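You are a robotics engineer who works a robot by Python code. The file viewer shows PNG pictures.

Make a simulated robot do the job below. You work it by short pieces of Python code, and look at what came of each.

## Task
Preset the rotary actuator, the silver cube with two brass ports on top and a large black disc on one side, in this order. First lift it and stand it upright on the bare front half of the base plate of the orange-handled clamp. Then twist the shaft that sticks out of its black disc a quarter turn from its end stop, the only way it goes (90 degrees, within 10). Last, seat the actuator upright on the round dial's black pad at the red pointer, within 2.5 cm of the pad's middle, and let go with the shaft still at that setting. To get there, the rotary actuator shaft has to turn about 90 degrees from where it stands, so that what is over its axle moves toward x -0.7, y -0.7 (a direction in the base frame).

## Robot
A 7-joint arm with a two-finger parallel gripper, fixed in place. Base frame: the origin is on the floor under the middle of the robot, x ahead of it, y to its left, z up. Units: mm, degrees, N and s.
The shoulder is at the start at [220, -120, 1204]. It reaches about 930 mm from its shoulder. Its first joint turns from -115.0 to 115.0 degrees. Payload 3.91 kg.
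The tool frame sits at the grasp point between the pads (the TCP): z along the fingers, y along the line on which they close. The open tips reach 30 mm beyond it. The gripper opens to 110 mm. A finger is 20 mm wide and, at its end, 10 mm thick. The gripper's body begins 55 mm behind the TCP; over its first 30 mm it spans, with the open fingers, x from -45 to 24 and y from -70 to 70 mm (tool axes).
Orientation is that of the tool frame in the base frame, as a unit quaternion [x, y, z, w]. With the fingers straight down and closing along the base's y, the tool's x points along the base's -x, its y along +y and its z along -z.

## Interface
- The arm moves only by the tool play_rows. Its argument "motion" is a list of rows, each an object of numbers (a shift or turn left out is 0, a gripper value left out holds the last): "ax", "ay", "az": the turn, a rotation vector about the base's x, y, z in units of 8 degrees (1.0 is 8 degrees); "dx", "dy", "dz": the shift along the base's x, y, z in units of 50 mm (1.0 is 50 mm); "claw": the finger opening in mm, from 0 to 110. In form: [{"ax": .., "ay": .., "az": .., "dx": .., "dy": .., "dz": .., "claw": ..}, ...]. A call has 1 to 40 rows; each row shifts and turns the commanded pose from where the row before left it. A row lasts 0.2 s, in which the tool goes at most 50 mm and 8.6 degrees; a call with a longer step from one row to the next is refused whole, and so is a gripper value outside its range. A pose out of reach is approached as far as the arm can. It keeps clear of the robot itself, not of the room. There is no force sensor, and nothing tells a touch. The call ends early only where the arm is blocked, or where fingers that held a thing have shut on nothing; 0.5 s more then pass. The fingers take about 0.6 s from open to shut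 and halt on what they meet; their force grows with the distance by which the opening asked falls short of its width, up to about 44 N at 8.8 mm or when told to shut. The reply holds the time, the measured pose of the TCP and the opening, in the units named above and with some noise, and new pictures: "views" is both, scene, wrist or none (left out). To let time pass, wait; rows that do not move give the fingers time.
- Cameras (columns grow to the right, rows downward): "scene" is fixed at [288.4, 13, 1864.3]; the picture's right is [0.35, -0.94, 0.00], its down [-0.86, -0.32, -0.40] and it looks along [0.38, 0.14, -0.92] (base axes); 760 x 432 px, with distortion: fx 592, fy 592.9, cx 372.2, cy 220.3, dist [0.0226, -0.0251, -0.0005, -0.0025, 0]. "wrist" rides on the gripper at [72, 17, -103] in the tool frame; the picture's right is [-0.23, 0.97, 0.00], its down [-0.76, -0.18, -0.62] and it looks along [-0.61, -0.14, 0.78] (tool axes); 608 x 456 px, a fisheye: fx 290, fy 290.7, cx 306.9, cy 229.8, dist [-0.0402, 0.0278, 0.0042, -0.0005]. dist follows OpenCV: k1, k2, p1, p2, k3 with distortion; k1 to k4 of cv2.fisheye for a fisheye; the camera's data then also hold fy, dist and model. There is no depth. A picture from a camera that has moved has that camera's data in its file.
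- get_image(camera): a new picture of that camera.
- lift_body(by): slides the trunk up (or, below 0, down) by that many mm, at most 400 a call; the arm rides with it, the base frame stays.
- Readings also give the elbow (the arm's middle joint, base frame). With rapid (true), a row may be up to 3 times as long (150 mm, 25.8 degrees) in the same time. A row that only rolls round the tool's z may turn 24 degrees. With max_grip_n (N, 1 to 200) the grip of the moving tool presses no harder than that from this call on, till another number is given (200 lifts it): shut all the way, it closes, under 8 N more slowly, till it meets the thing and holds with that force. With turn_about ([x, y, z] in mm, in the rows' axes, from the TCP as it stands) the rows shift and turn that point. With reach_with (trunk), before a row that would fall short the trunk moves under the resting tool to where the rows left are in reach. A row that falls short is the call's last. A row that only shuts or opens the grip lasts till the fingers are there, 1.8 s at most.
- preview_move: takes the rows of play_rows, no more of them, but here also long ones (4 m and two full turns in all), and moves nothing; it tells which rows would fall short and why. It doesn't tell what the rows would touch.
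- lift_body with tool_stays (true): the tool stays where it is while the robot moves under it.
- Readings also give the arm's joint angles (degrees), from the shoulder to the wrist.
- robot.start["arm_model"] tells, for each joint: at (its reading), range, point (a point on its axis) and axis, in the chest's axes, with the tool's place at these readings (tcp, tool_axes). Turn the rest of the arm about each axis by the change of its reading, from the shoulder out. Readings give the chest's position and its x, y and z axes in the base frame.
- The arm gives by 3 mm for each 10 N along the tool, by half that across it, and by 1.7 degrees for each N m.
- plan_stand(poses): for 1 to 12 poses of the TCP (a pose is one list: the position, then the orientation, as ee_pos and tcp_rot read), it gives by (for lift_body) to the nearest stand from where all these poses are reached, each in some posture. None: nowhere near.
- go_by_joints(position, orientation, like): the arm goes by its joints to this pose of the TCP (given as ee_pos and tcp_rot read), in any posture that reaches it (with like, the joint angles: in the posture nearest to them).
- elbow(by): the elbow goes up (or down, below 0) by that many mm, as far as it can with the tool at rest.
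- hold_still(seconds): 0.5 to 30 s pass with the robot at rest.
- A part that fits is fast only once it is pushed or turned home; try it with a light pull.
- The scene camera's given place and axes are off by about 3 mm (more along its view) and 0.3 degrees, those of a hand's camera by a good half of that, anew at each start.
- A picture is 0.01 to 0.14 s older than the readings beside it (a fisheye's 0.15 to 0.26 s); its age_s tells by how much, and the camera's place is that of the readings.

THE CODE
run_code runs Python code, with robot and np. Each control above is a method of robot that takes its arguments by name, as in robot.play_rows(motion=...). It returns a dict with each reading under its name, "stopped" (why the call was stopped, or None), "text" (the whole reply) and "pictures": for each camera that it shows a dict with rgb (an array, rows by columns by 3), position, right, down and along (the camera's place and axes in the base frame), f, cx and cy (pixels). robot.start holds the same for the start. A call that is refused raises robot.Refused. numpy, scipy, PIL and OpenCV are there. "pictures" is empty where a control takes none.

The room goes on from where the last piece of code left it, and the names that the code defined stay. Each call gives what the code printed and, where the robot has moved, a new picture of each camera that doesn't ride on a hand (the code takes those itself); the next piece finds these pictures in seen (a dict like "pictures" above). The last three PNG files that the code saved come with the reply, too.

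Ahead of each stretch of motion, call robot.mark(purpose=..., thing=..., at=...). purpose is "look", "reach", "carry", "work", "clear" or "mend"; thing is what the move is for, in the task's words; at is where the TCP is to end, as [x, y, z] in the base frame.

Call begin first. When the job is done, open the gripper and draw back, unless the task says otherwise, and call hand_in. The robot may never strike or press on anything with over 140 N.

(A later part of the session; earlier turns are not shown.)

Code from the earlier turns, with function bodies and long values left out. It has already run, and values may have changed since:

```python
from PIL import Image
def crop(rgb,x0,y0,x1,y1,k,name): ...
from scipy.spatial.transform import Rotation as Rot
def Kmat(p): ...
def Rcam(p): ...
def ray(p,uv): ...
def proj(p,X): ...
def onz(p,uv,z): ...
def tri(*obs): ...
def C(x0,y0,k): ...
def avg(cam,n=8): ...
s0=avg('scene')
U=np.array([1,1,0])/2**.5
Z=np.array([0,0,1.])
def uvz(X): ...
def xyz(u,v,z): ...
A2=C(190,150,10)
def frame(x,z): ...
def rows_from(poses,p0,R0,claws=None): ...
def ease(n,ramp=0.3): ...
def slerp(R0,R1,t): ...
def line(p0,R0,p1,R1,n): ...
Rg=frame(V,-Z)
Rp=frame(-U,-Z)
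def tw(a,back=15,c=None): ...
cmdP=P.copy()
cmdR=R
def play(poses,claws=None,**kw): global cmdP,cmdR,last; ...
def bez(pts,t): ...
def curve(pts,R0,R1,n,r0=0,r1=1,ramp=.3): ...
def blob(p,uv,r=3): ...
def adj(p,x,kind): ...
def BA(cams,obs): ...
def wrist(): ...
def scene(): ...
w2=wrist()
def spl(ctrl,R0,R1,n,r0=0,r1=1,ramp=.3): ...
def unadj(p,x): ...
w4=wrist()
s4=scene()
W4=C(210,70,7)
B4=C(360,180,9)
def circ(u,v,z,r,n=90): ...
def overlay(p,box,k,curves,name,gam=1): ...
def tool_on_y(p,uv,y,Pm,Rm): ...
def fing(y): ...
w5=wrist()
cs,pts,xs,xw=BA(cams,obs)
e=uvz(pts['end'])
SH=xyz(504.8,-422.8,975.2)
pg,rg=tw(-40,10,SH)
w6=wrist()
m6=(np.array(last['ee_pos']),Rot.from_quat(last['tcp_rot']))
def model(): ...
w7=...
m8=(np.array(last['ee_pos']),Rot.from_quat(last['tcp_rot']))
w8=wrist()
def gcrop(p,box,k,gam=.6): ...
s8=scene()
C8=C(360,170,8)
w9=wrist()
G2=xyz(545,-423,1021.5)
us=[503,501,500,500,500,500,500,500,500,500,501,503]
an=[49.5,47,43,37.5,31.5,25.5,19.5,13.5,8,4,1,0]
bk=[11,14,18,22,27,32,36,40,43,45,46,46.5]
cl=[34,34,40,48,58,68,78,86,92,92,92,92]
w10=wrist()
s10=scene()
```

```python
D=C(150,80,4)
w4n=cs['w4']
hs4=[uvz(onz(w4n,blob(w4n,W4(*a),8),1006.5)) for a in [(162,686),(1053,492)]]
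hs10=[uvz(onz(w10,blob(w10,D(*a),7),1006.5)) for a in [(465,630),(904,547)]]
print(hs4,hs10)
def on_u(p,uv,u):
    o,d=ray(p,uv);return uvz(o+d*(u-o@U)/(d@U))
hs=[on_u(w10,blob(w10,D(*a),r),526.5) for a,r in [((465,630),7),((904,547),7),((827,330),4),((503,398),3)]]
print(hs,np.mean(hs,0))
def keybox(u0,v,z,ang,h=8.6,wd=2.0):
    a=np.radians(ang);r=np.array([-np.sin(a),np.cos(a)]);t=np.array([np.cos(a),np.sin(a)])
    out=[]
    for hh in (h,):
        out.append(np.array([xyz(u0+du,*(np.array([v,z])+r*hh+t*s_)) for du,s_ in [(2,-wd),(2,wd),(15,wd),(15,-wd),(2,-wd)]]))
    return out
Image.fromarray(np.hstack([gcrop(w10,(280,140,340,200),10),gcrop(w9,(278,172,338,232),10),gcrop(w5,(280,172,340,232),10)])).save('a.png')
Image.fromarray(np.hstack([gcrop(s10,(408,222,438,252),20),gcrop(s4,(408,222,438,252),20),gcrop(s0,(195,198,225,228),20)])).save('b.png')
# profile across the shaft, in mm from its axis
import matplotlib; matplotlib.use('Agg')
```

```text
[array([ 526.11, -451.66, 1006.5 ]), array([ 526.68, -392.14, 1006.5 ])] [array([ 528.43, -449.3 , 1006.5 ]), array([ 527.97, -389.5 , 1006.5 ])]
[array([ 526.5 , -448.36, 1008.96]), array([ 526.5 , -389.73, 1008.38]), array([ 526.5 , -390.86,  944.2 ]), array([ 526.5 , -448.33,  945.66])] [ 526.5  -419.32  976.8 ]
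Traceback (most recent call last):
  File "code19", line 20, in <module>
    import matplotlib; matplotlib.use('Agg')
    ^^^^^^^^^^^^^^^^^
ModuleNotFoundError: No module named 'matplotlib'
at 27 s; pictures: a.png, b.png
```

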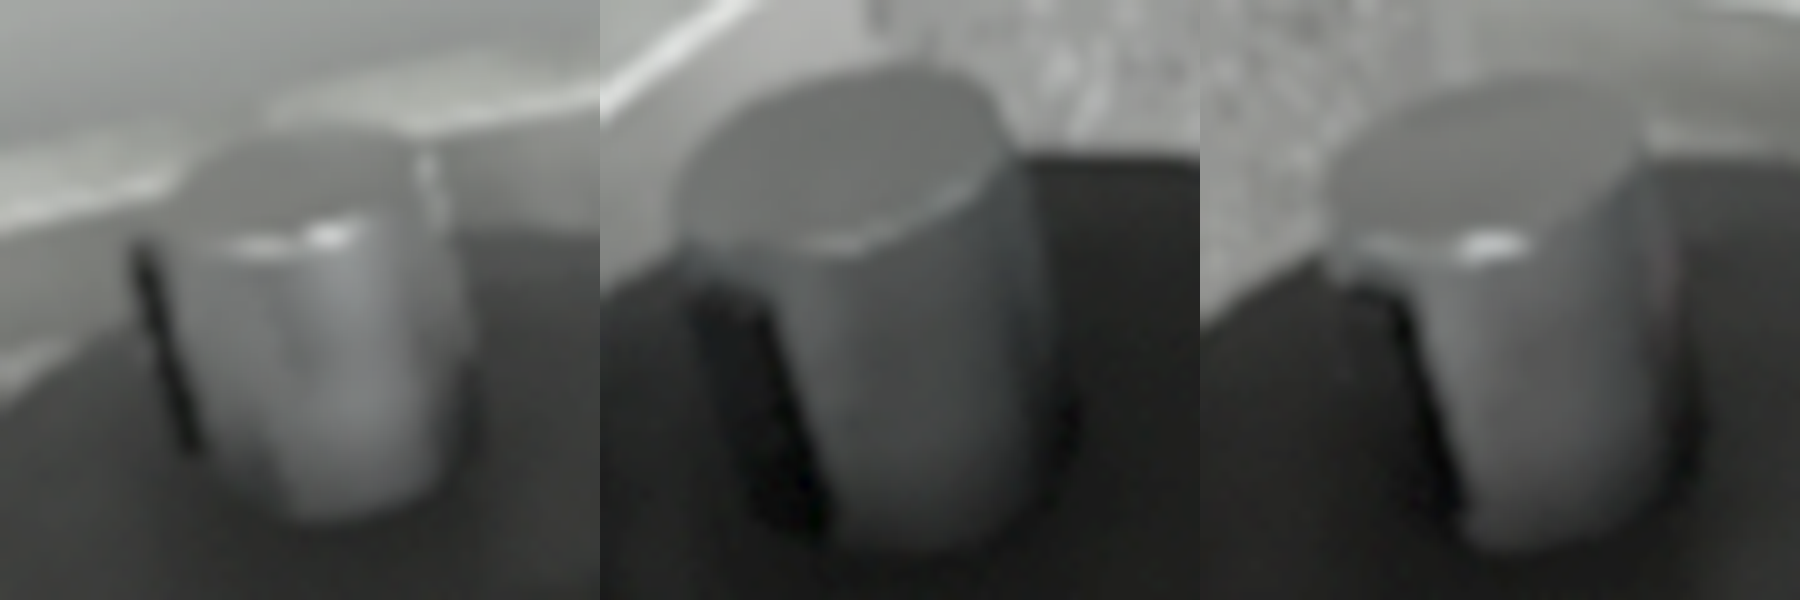

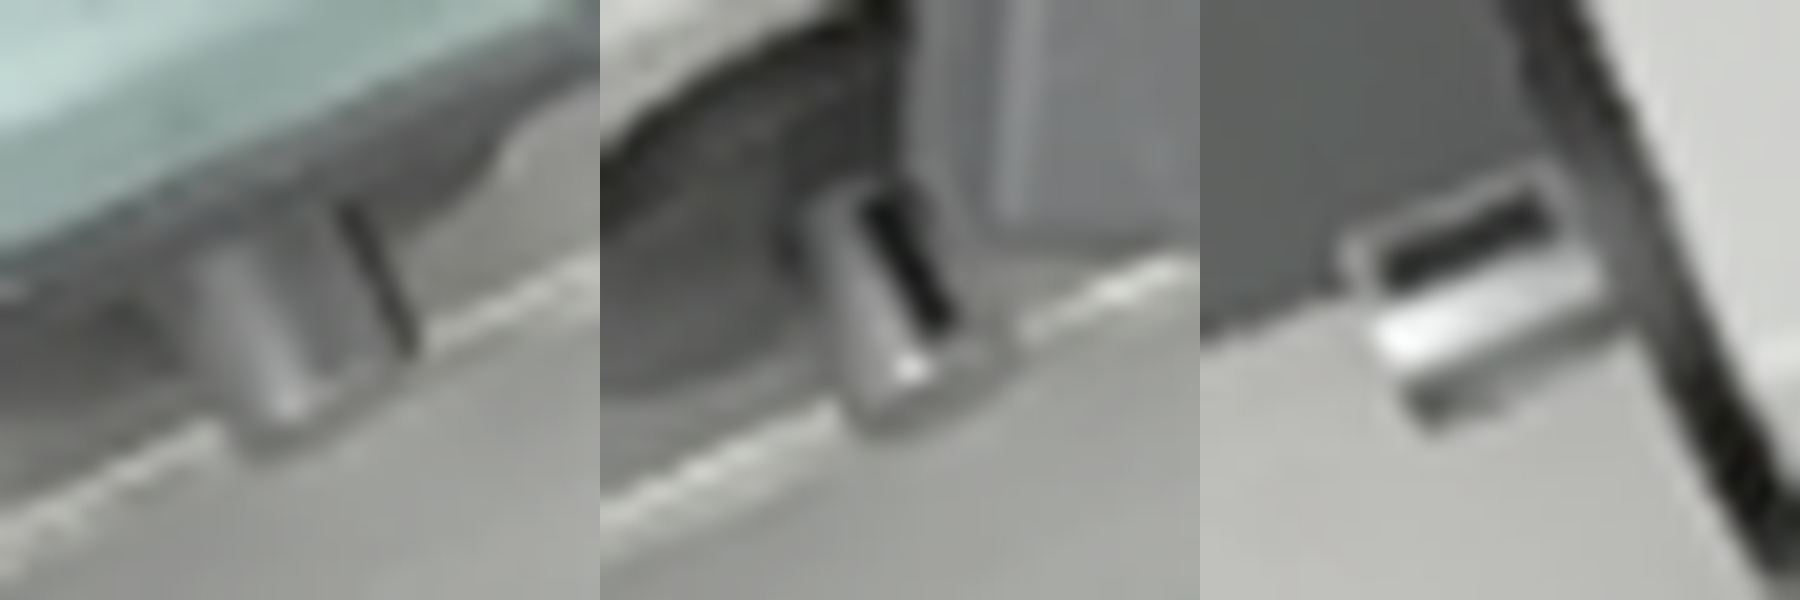

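```python
G2=xyz(545.8,-420.6,1021.3)
robot.mark(purpose='reach',thing='rotary actuator',at=[float(v) for v in G2])
play(line(cmdP,cmdR,G2,Rp,5)+[(G2,Rp)],[92]*5+[0])
g2_meas=(np.array(last['ee_pos']),Rot.from_quat(last['tcp_rot']))
w11=wrist();Image.fromarray(np.hstack([gcrop(p,(200,70,410,280),4,.8) for p in (w4,w11)])).save('a.png')
```

```text
time: 30.1
ee_pos: [684.2, 90.4, 1022.9]
tcp_rot: [-0.382, 0.924, -0.001, 0.0]
width: 71.4
joint angles: [6.0, 48.0, 43.2, 103.2, -44.2, 47.1, 14.8]
elbow: [524.2, -126.9, 1439.5]
joints allow a turn about the tool's z of: [240.0, -200.0]
trunk travel left (down, up): [-779.0, 211.0]
chest position: [221.5, -1.1, 1202.9]
chest axes: [[1.0, 0.0, -0.001], [0.0, 1.0, 0.0004], [0.001, -0.0004, 1.0]]
stopped None uvz [ 547.72 -419.88 1022.9 ] err [1.92 0.72 1.6 ] rot err [-0.11  0.04 -0.08]
at 30 s; pictures: scene, a.png
```

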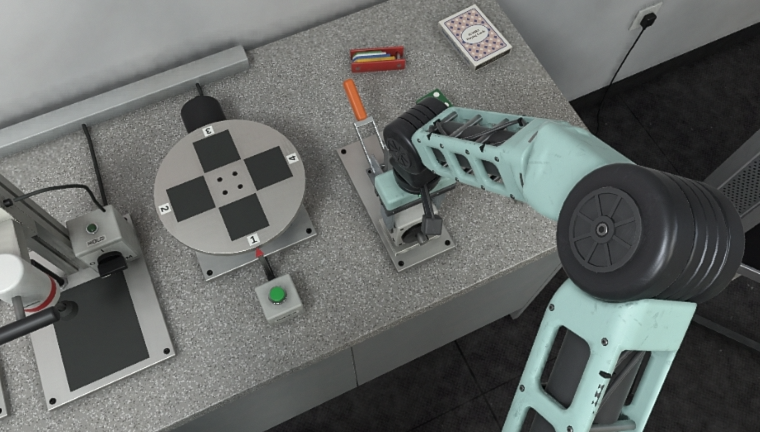

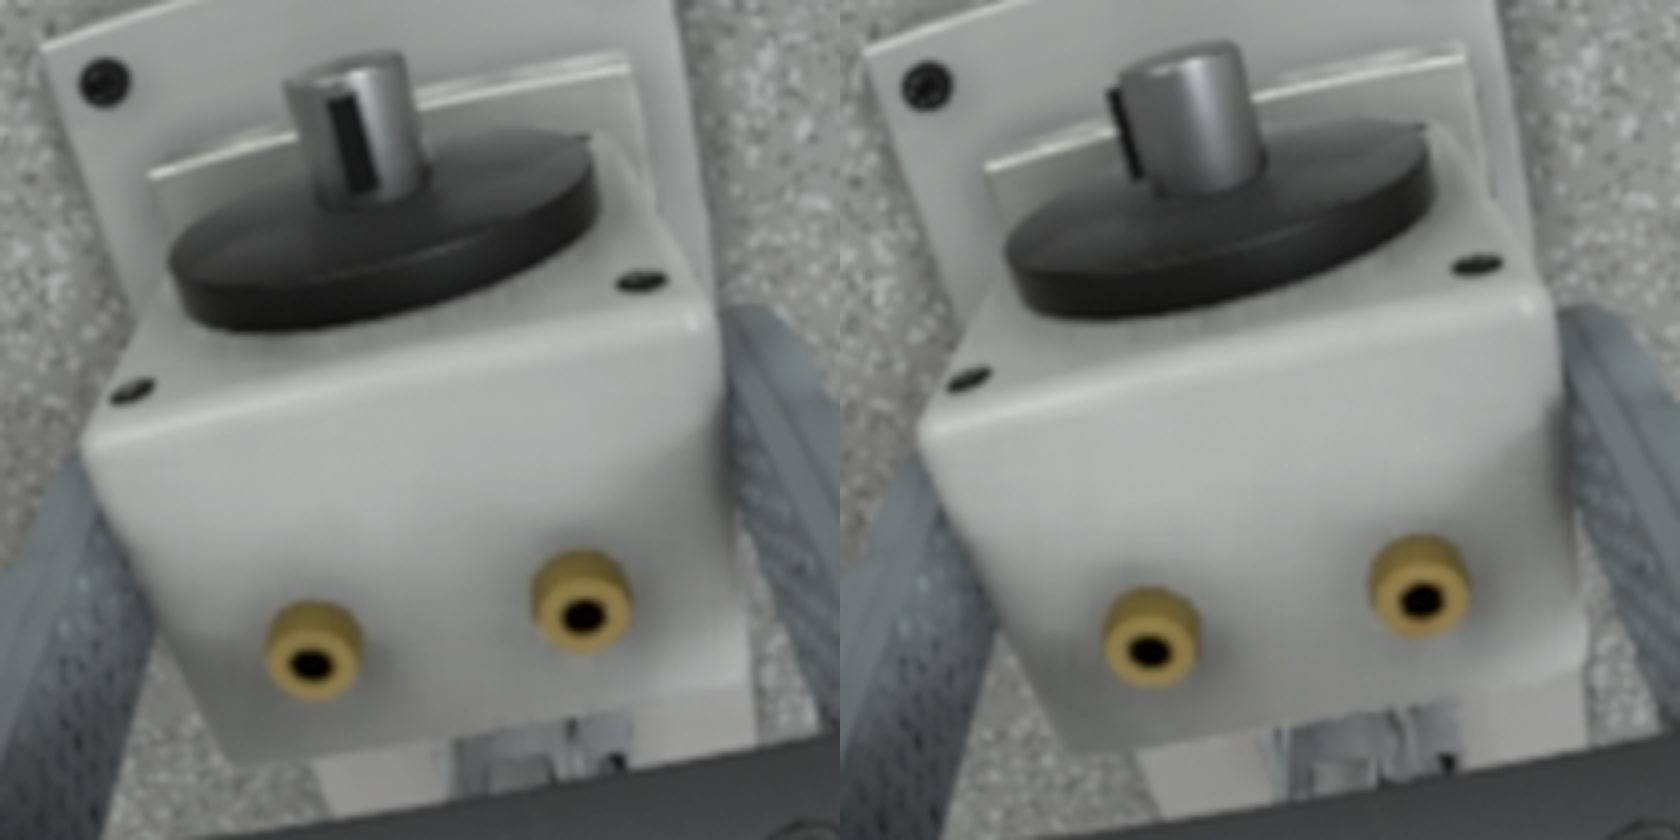

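```python
F=xyz(643.7,-172.3,1117.3)
robot.mark(purpose='carry',thing='rotary actuator',at=[float(v) for v in F])
ps=spl([G2,G2+Z*50,xyz(540,-421,1142),xyz(545,-300,1172),F+Z*55,F+Z*28,F+Z*10],Rp,Rg,24,.22,.9,ramp=.25)[:-1]
ps+=[(F+Z*h,Rg) for h in (8,4.5,2,0)]
play(ps)
w12=wrist();Image.fromarray(np.hstack([gcrop(p,(200,50,450,280),3,.8) for p in (w2,w12)])).save('a.png')
s12=scene();Image.fromarray(np.hstack([gcrop(p,(190,160,290,265),8,.9) for p in (s0,s12)])).save('b.png')
```

```text
time: 35.7
ee_pos: [578.5, 335.1, 1119.9]
tcp_rot: [0.38, 0.925, -0.001, 0.0]
width: 71.4
joint angles: [-33.3, 42.7, 30.0, 83.0, -22.9, 60.5, 112.7]
elbow: [446.6, 48.6, 1462.4]
joints allow a turn about the tool's z of: [110.0, -310.0]
trunk travel left (down, up): [-779.0, 211.0]
chest position: [221.6, -0.4, 1202.6]
chest axes: [[1.0, 0.0, -0.0011], [0.0, 1.0, -0.0002], [0.0011, 0.0002, 1.0]]
stopped None uvz [ 646.01 -172.11 1119.9 ] err [2.31 0.19 2.6 ] rot err [-0.04  0.11  0.33]
at 36 s; pictures: scene, a.png, b.png
```

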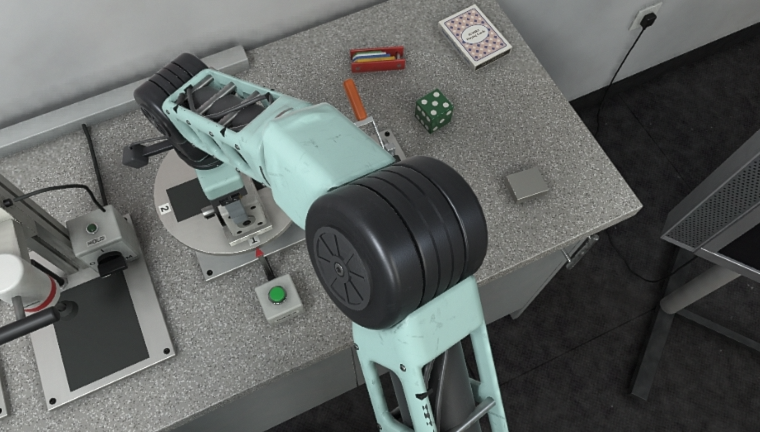

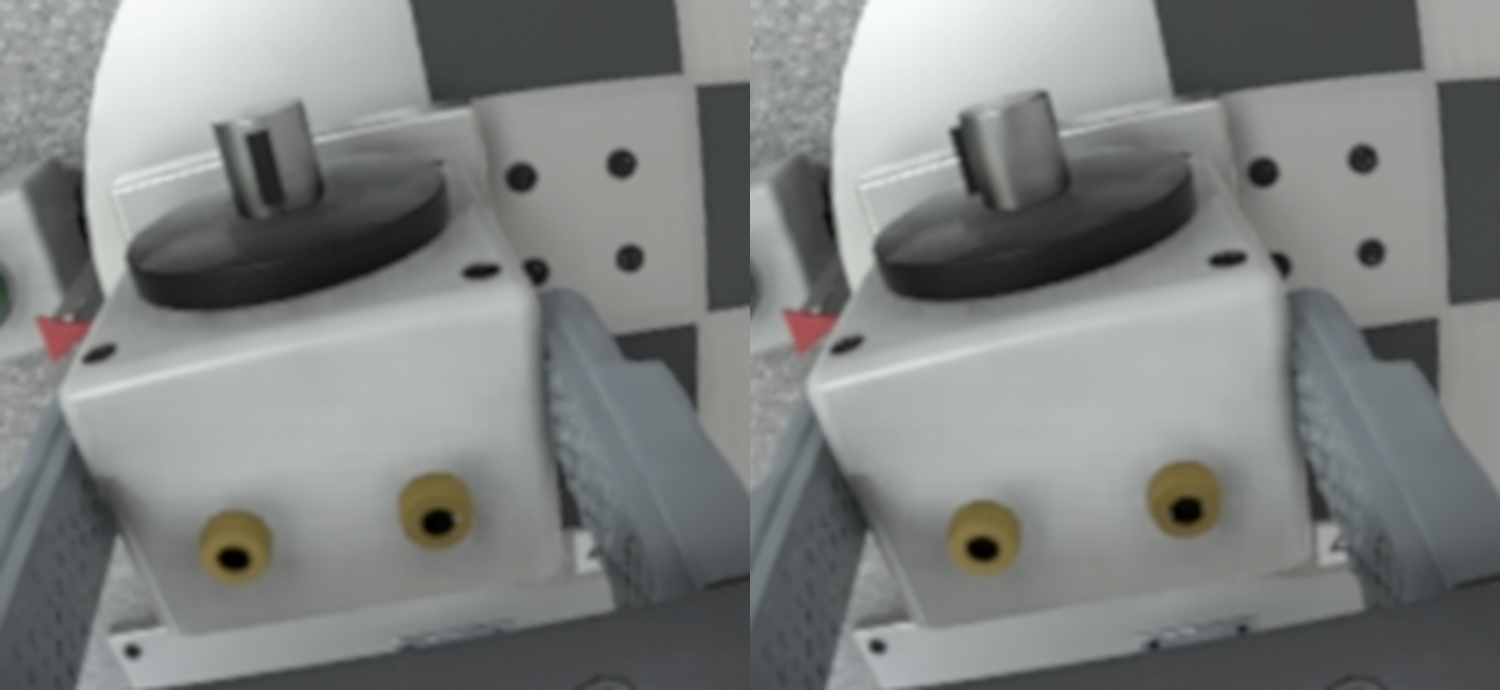

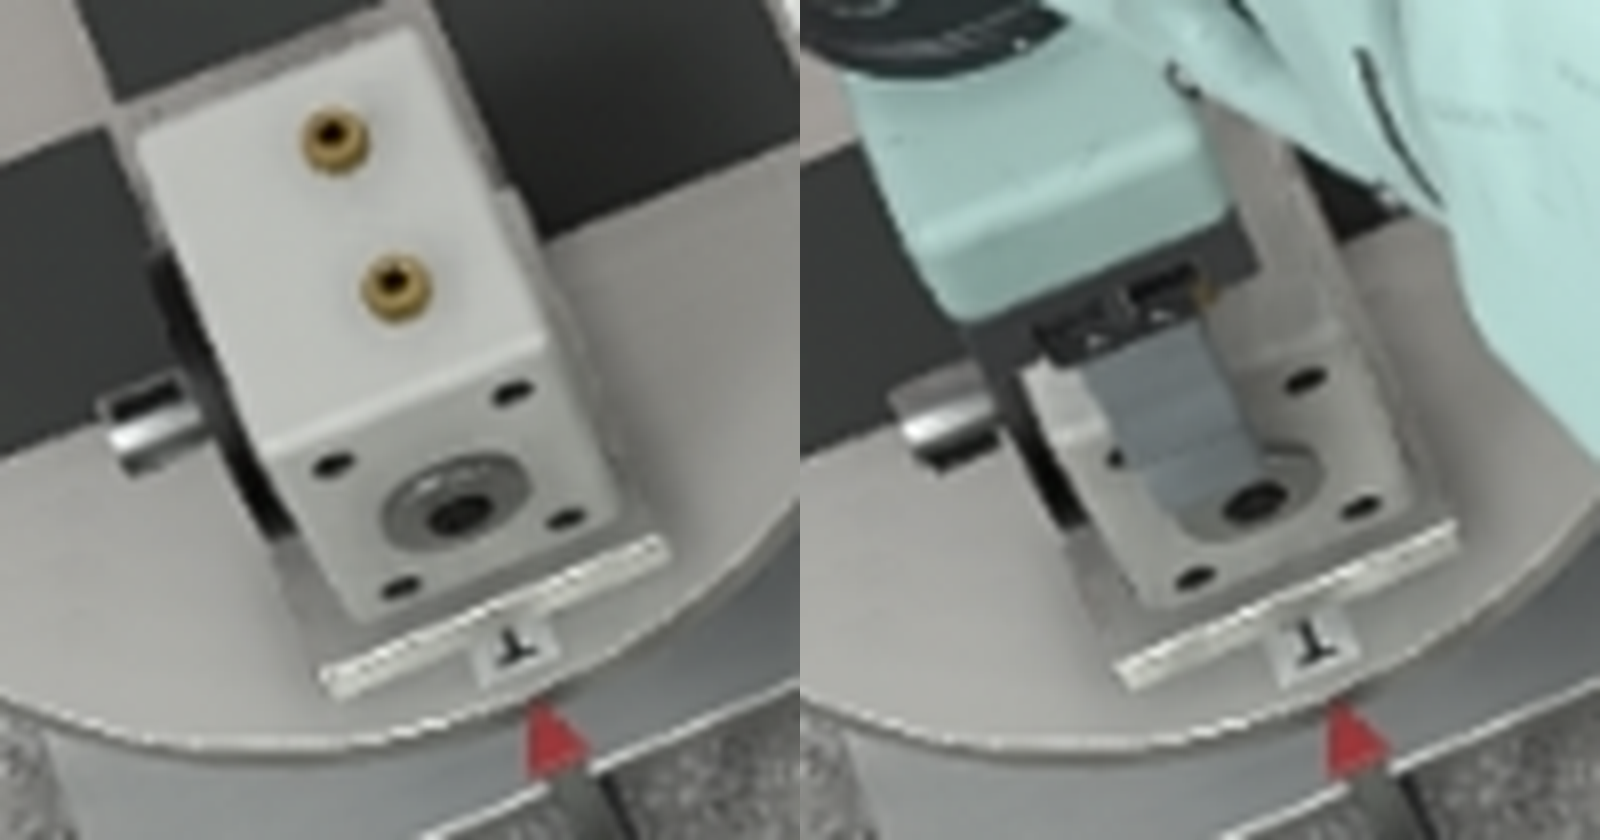

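```python
E=xyz(625,-215,1270)
robot.mark(purpose='clear',thing='rotary actuator',at=[float(v) for v in E])
ps=[(F,Rg)]+spl([F,F+Z*50,F+Z*105,E],Rg,Rg,8)
play(ps,[100]*9)
w13=wrist();s13=scene()
Image.fromarray(np.hstack([gcrop(p,(190,160,290,265),8,.9) for p in (s0,s13)])).save('b.png')
Image.fromarray(np.hstack([gcrop(p,(195,198,225,228),24,.8) for p in (s0,s13)])).save('a.png')
d=np.abs(s13['rgb'].astype(int)-s0['rgb'].astype(int)).clip(0,85)*3
Image.fromarray(d.astype(np.uint8)).resize((1520,864)).save('c.png')
sc0=cs['s0']
for a in [(640,591),(707,748),(500,834),(416,681)]:
    b0=blob(s0,A2(*a),4);b1=blob(s13,(b0[0]-.6,b0[1]-1.2),4)
    z=1101 if a[1]<700 else 1044
    print(uvz(onz(sc0,b0,z)),uvz(onz(sc0,b1,z)))
```

```text
time: 38.3
ee_pos: [593.0, 289.8, 1271.0]
tcp_rot: [0.382, 0.924, -0.001, -0.002]
width: 99.5
joint angles: [-27.3, 31.8, 33.2, 75.1, -17.1, 78.1, 104.9]
elbow: [413.6, 2.4, 1508.8]
joints allow a turn about the tool's z of: [80.0, -310.0]
trunk travel left (down, up): [-779.0, 211.0]
chest position: [220.8, -0.4, 1204.1]
chest axes: [[1.0, 0.0001, -0.0009], [-0.0001, 1.0, 0.0], [0.0009, 0.0, 1.0]]
stopped None uvz [ 624.23 -214.39 1271.  ] err [-0.77  0.61  1.  ] rot err [0.17 0.19 0.08]
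[ 607.92 -191.96 1101.  ] [ 609.71 -191.53 1101.  ]
[ 605.93 -191.82 1044.  ] [ 607.35 -191.05 1044.  ]
[ 606.2  -158.91 1044.  ] [ 607.77 -158.55 1044.  ]
[ 607.84 -158.82 1101.  ] [ 609.78 -158.25 1101.  ]
at 38 s; pictures: scene, b.png, a.png, c.png
```

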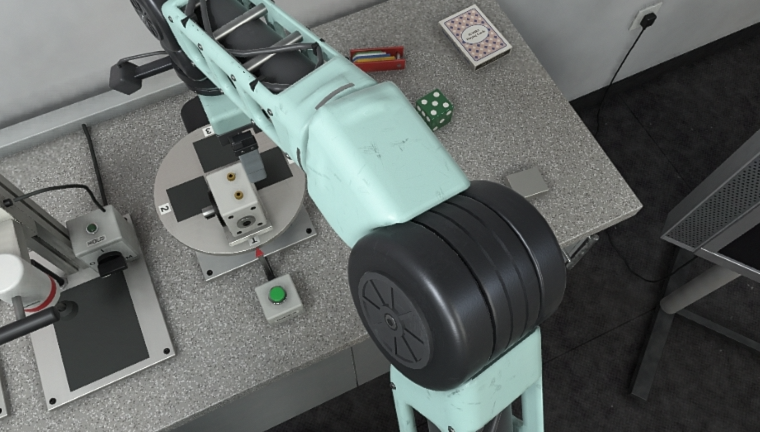

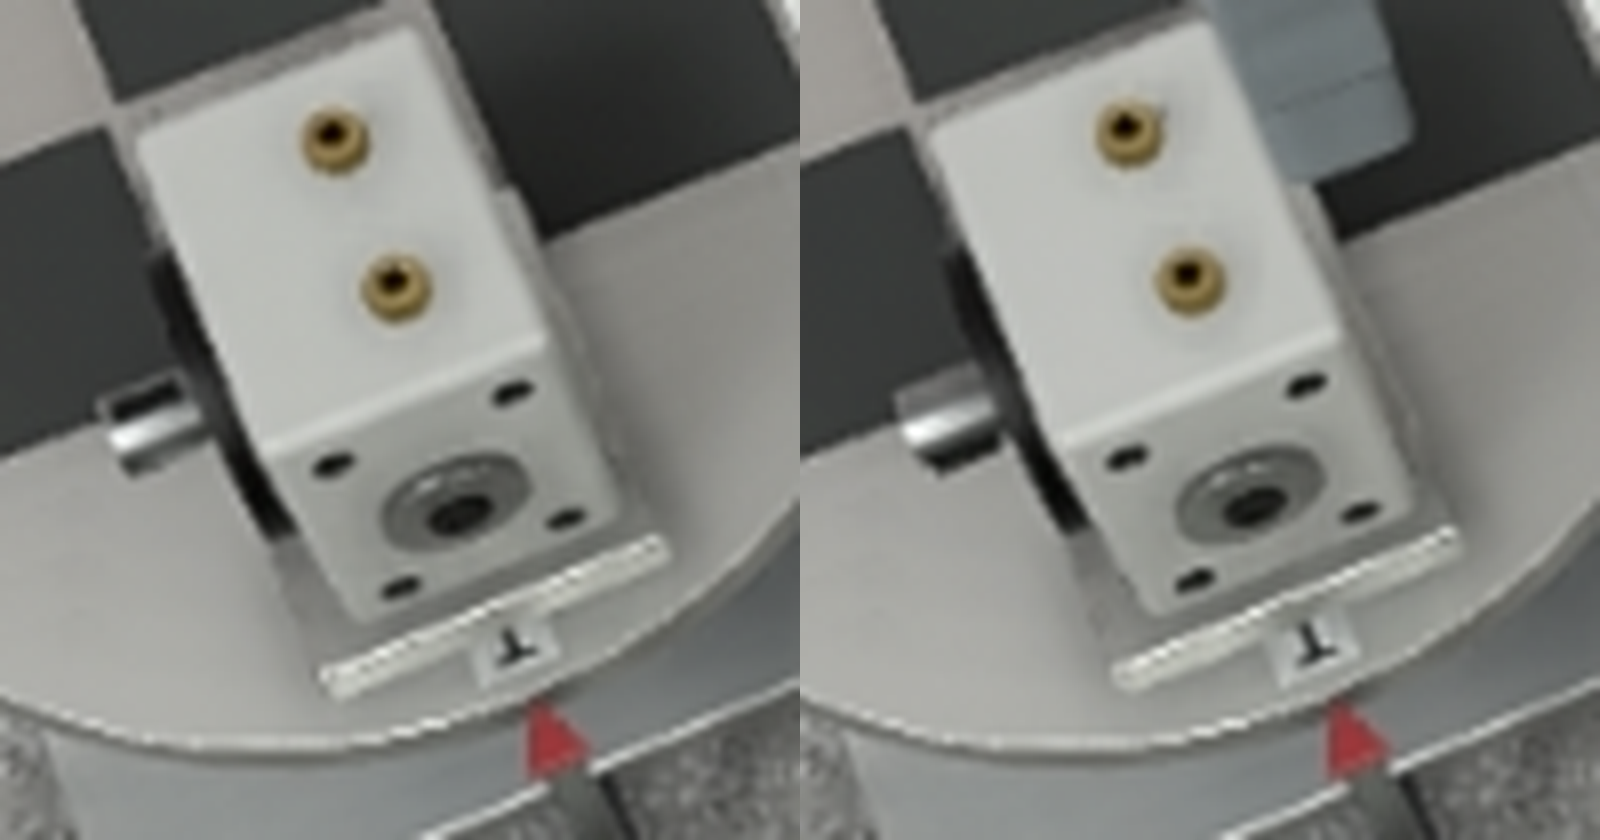

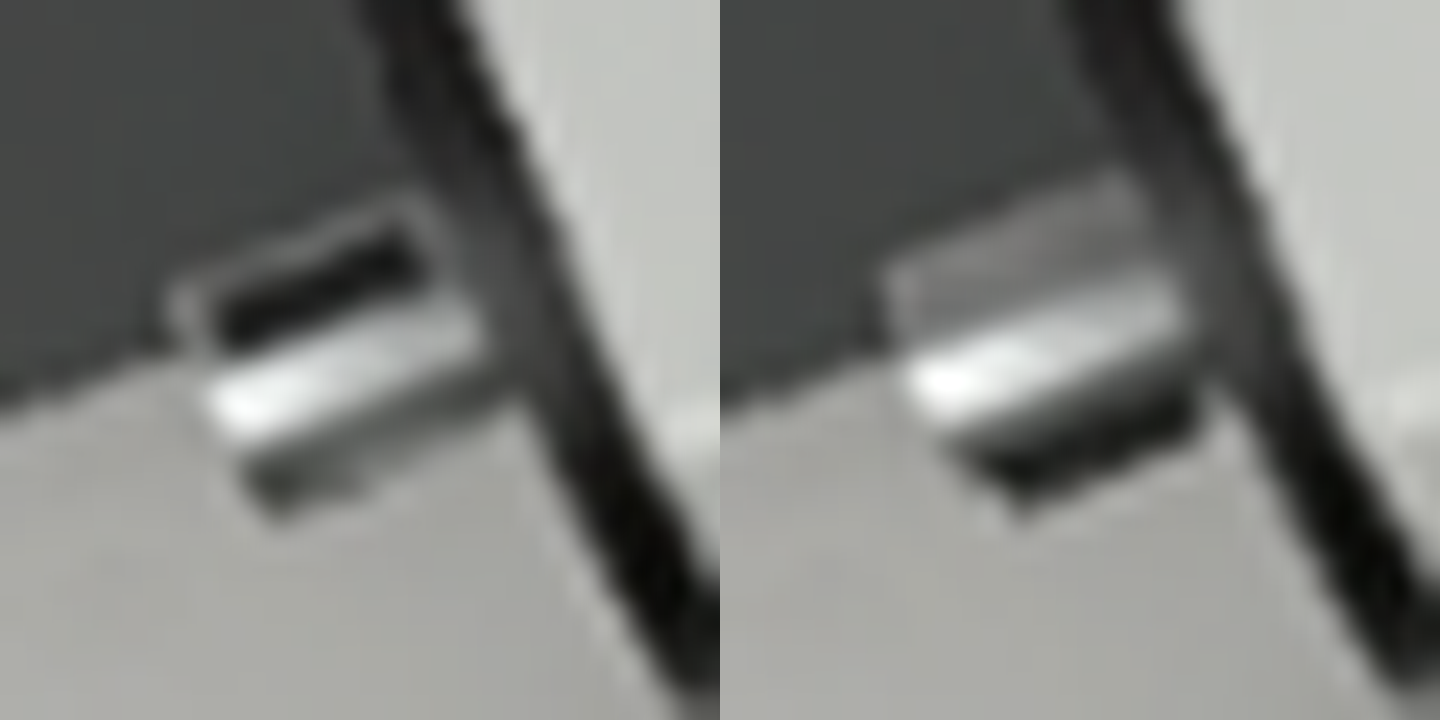

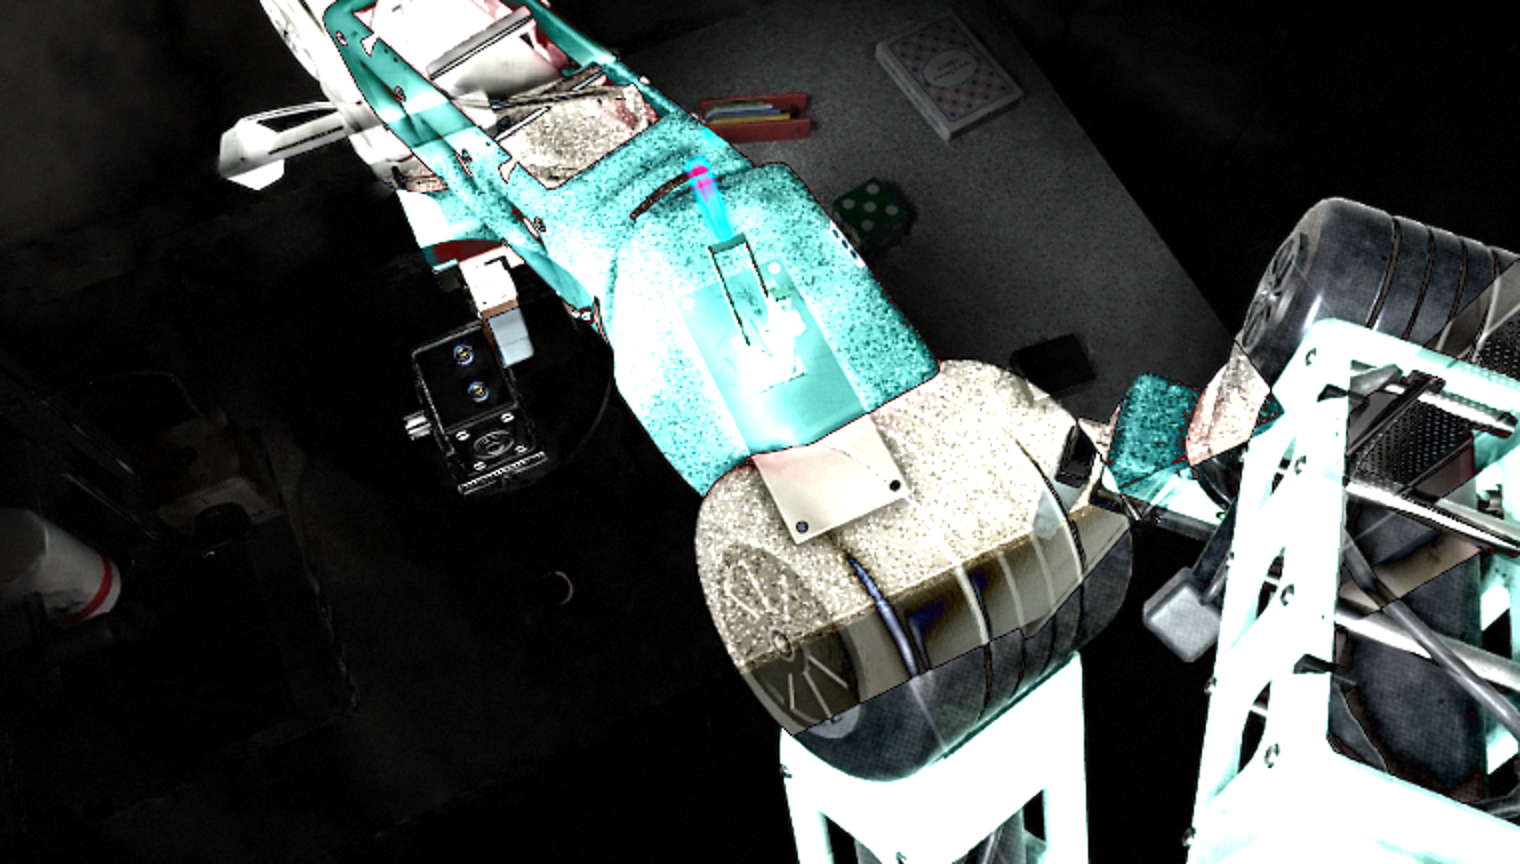

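Request:
hand_in()

```text
Handed in.
```

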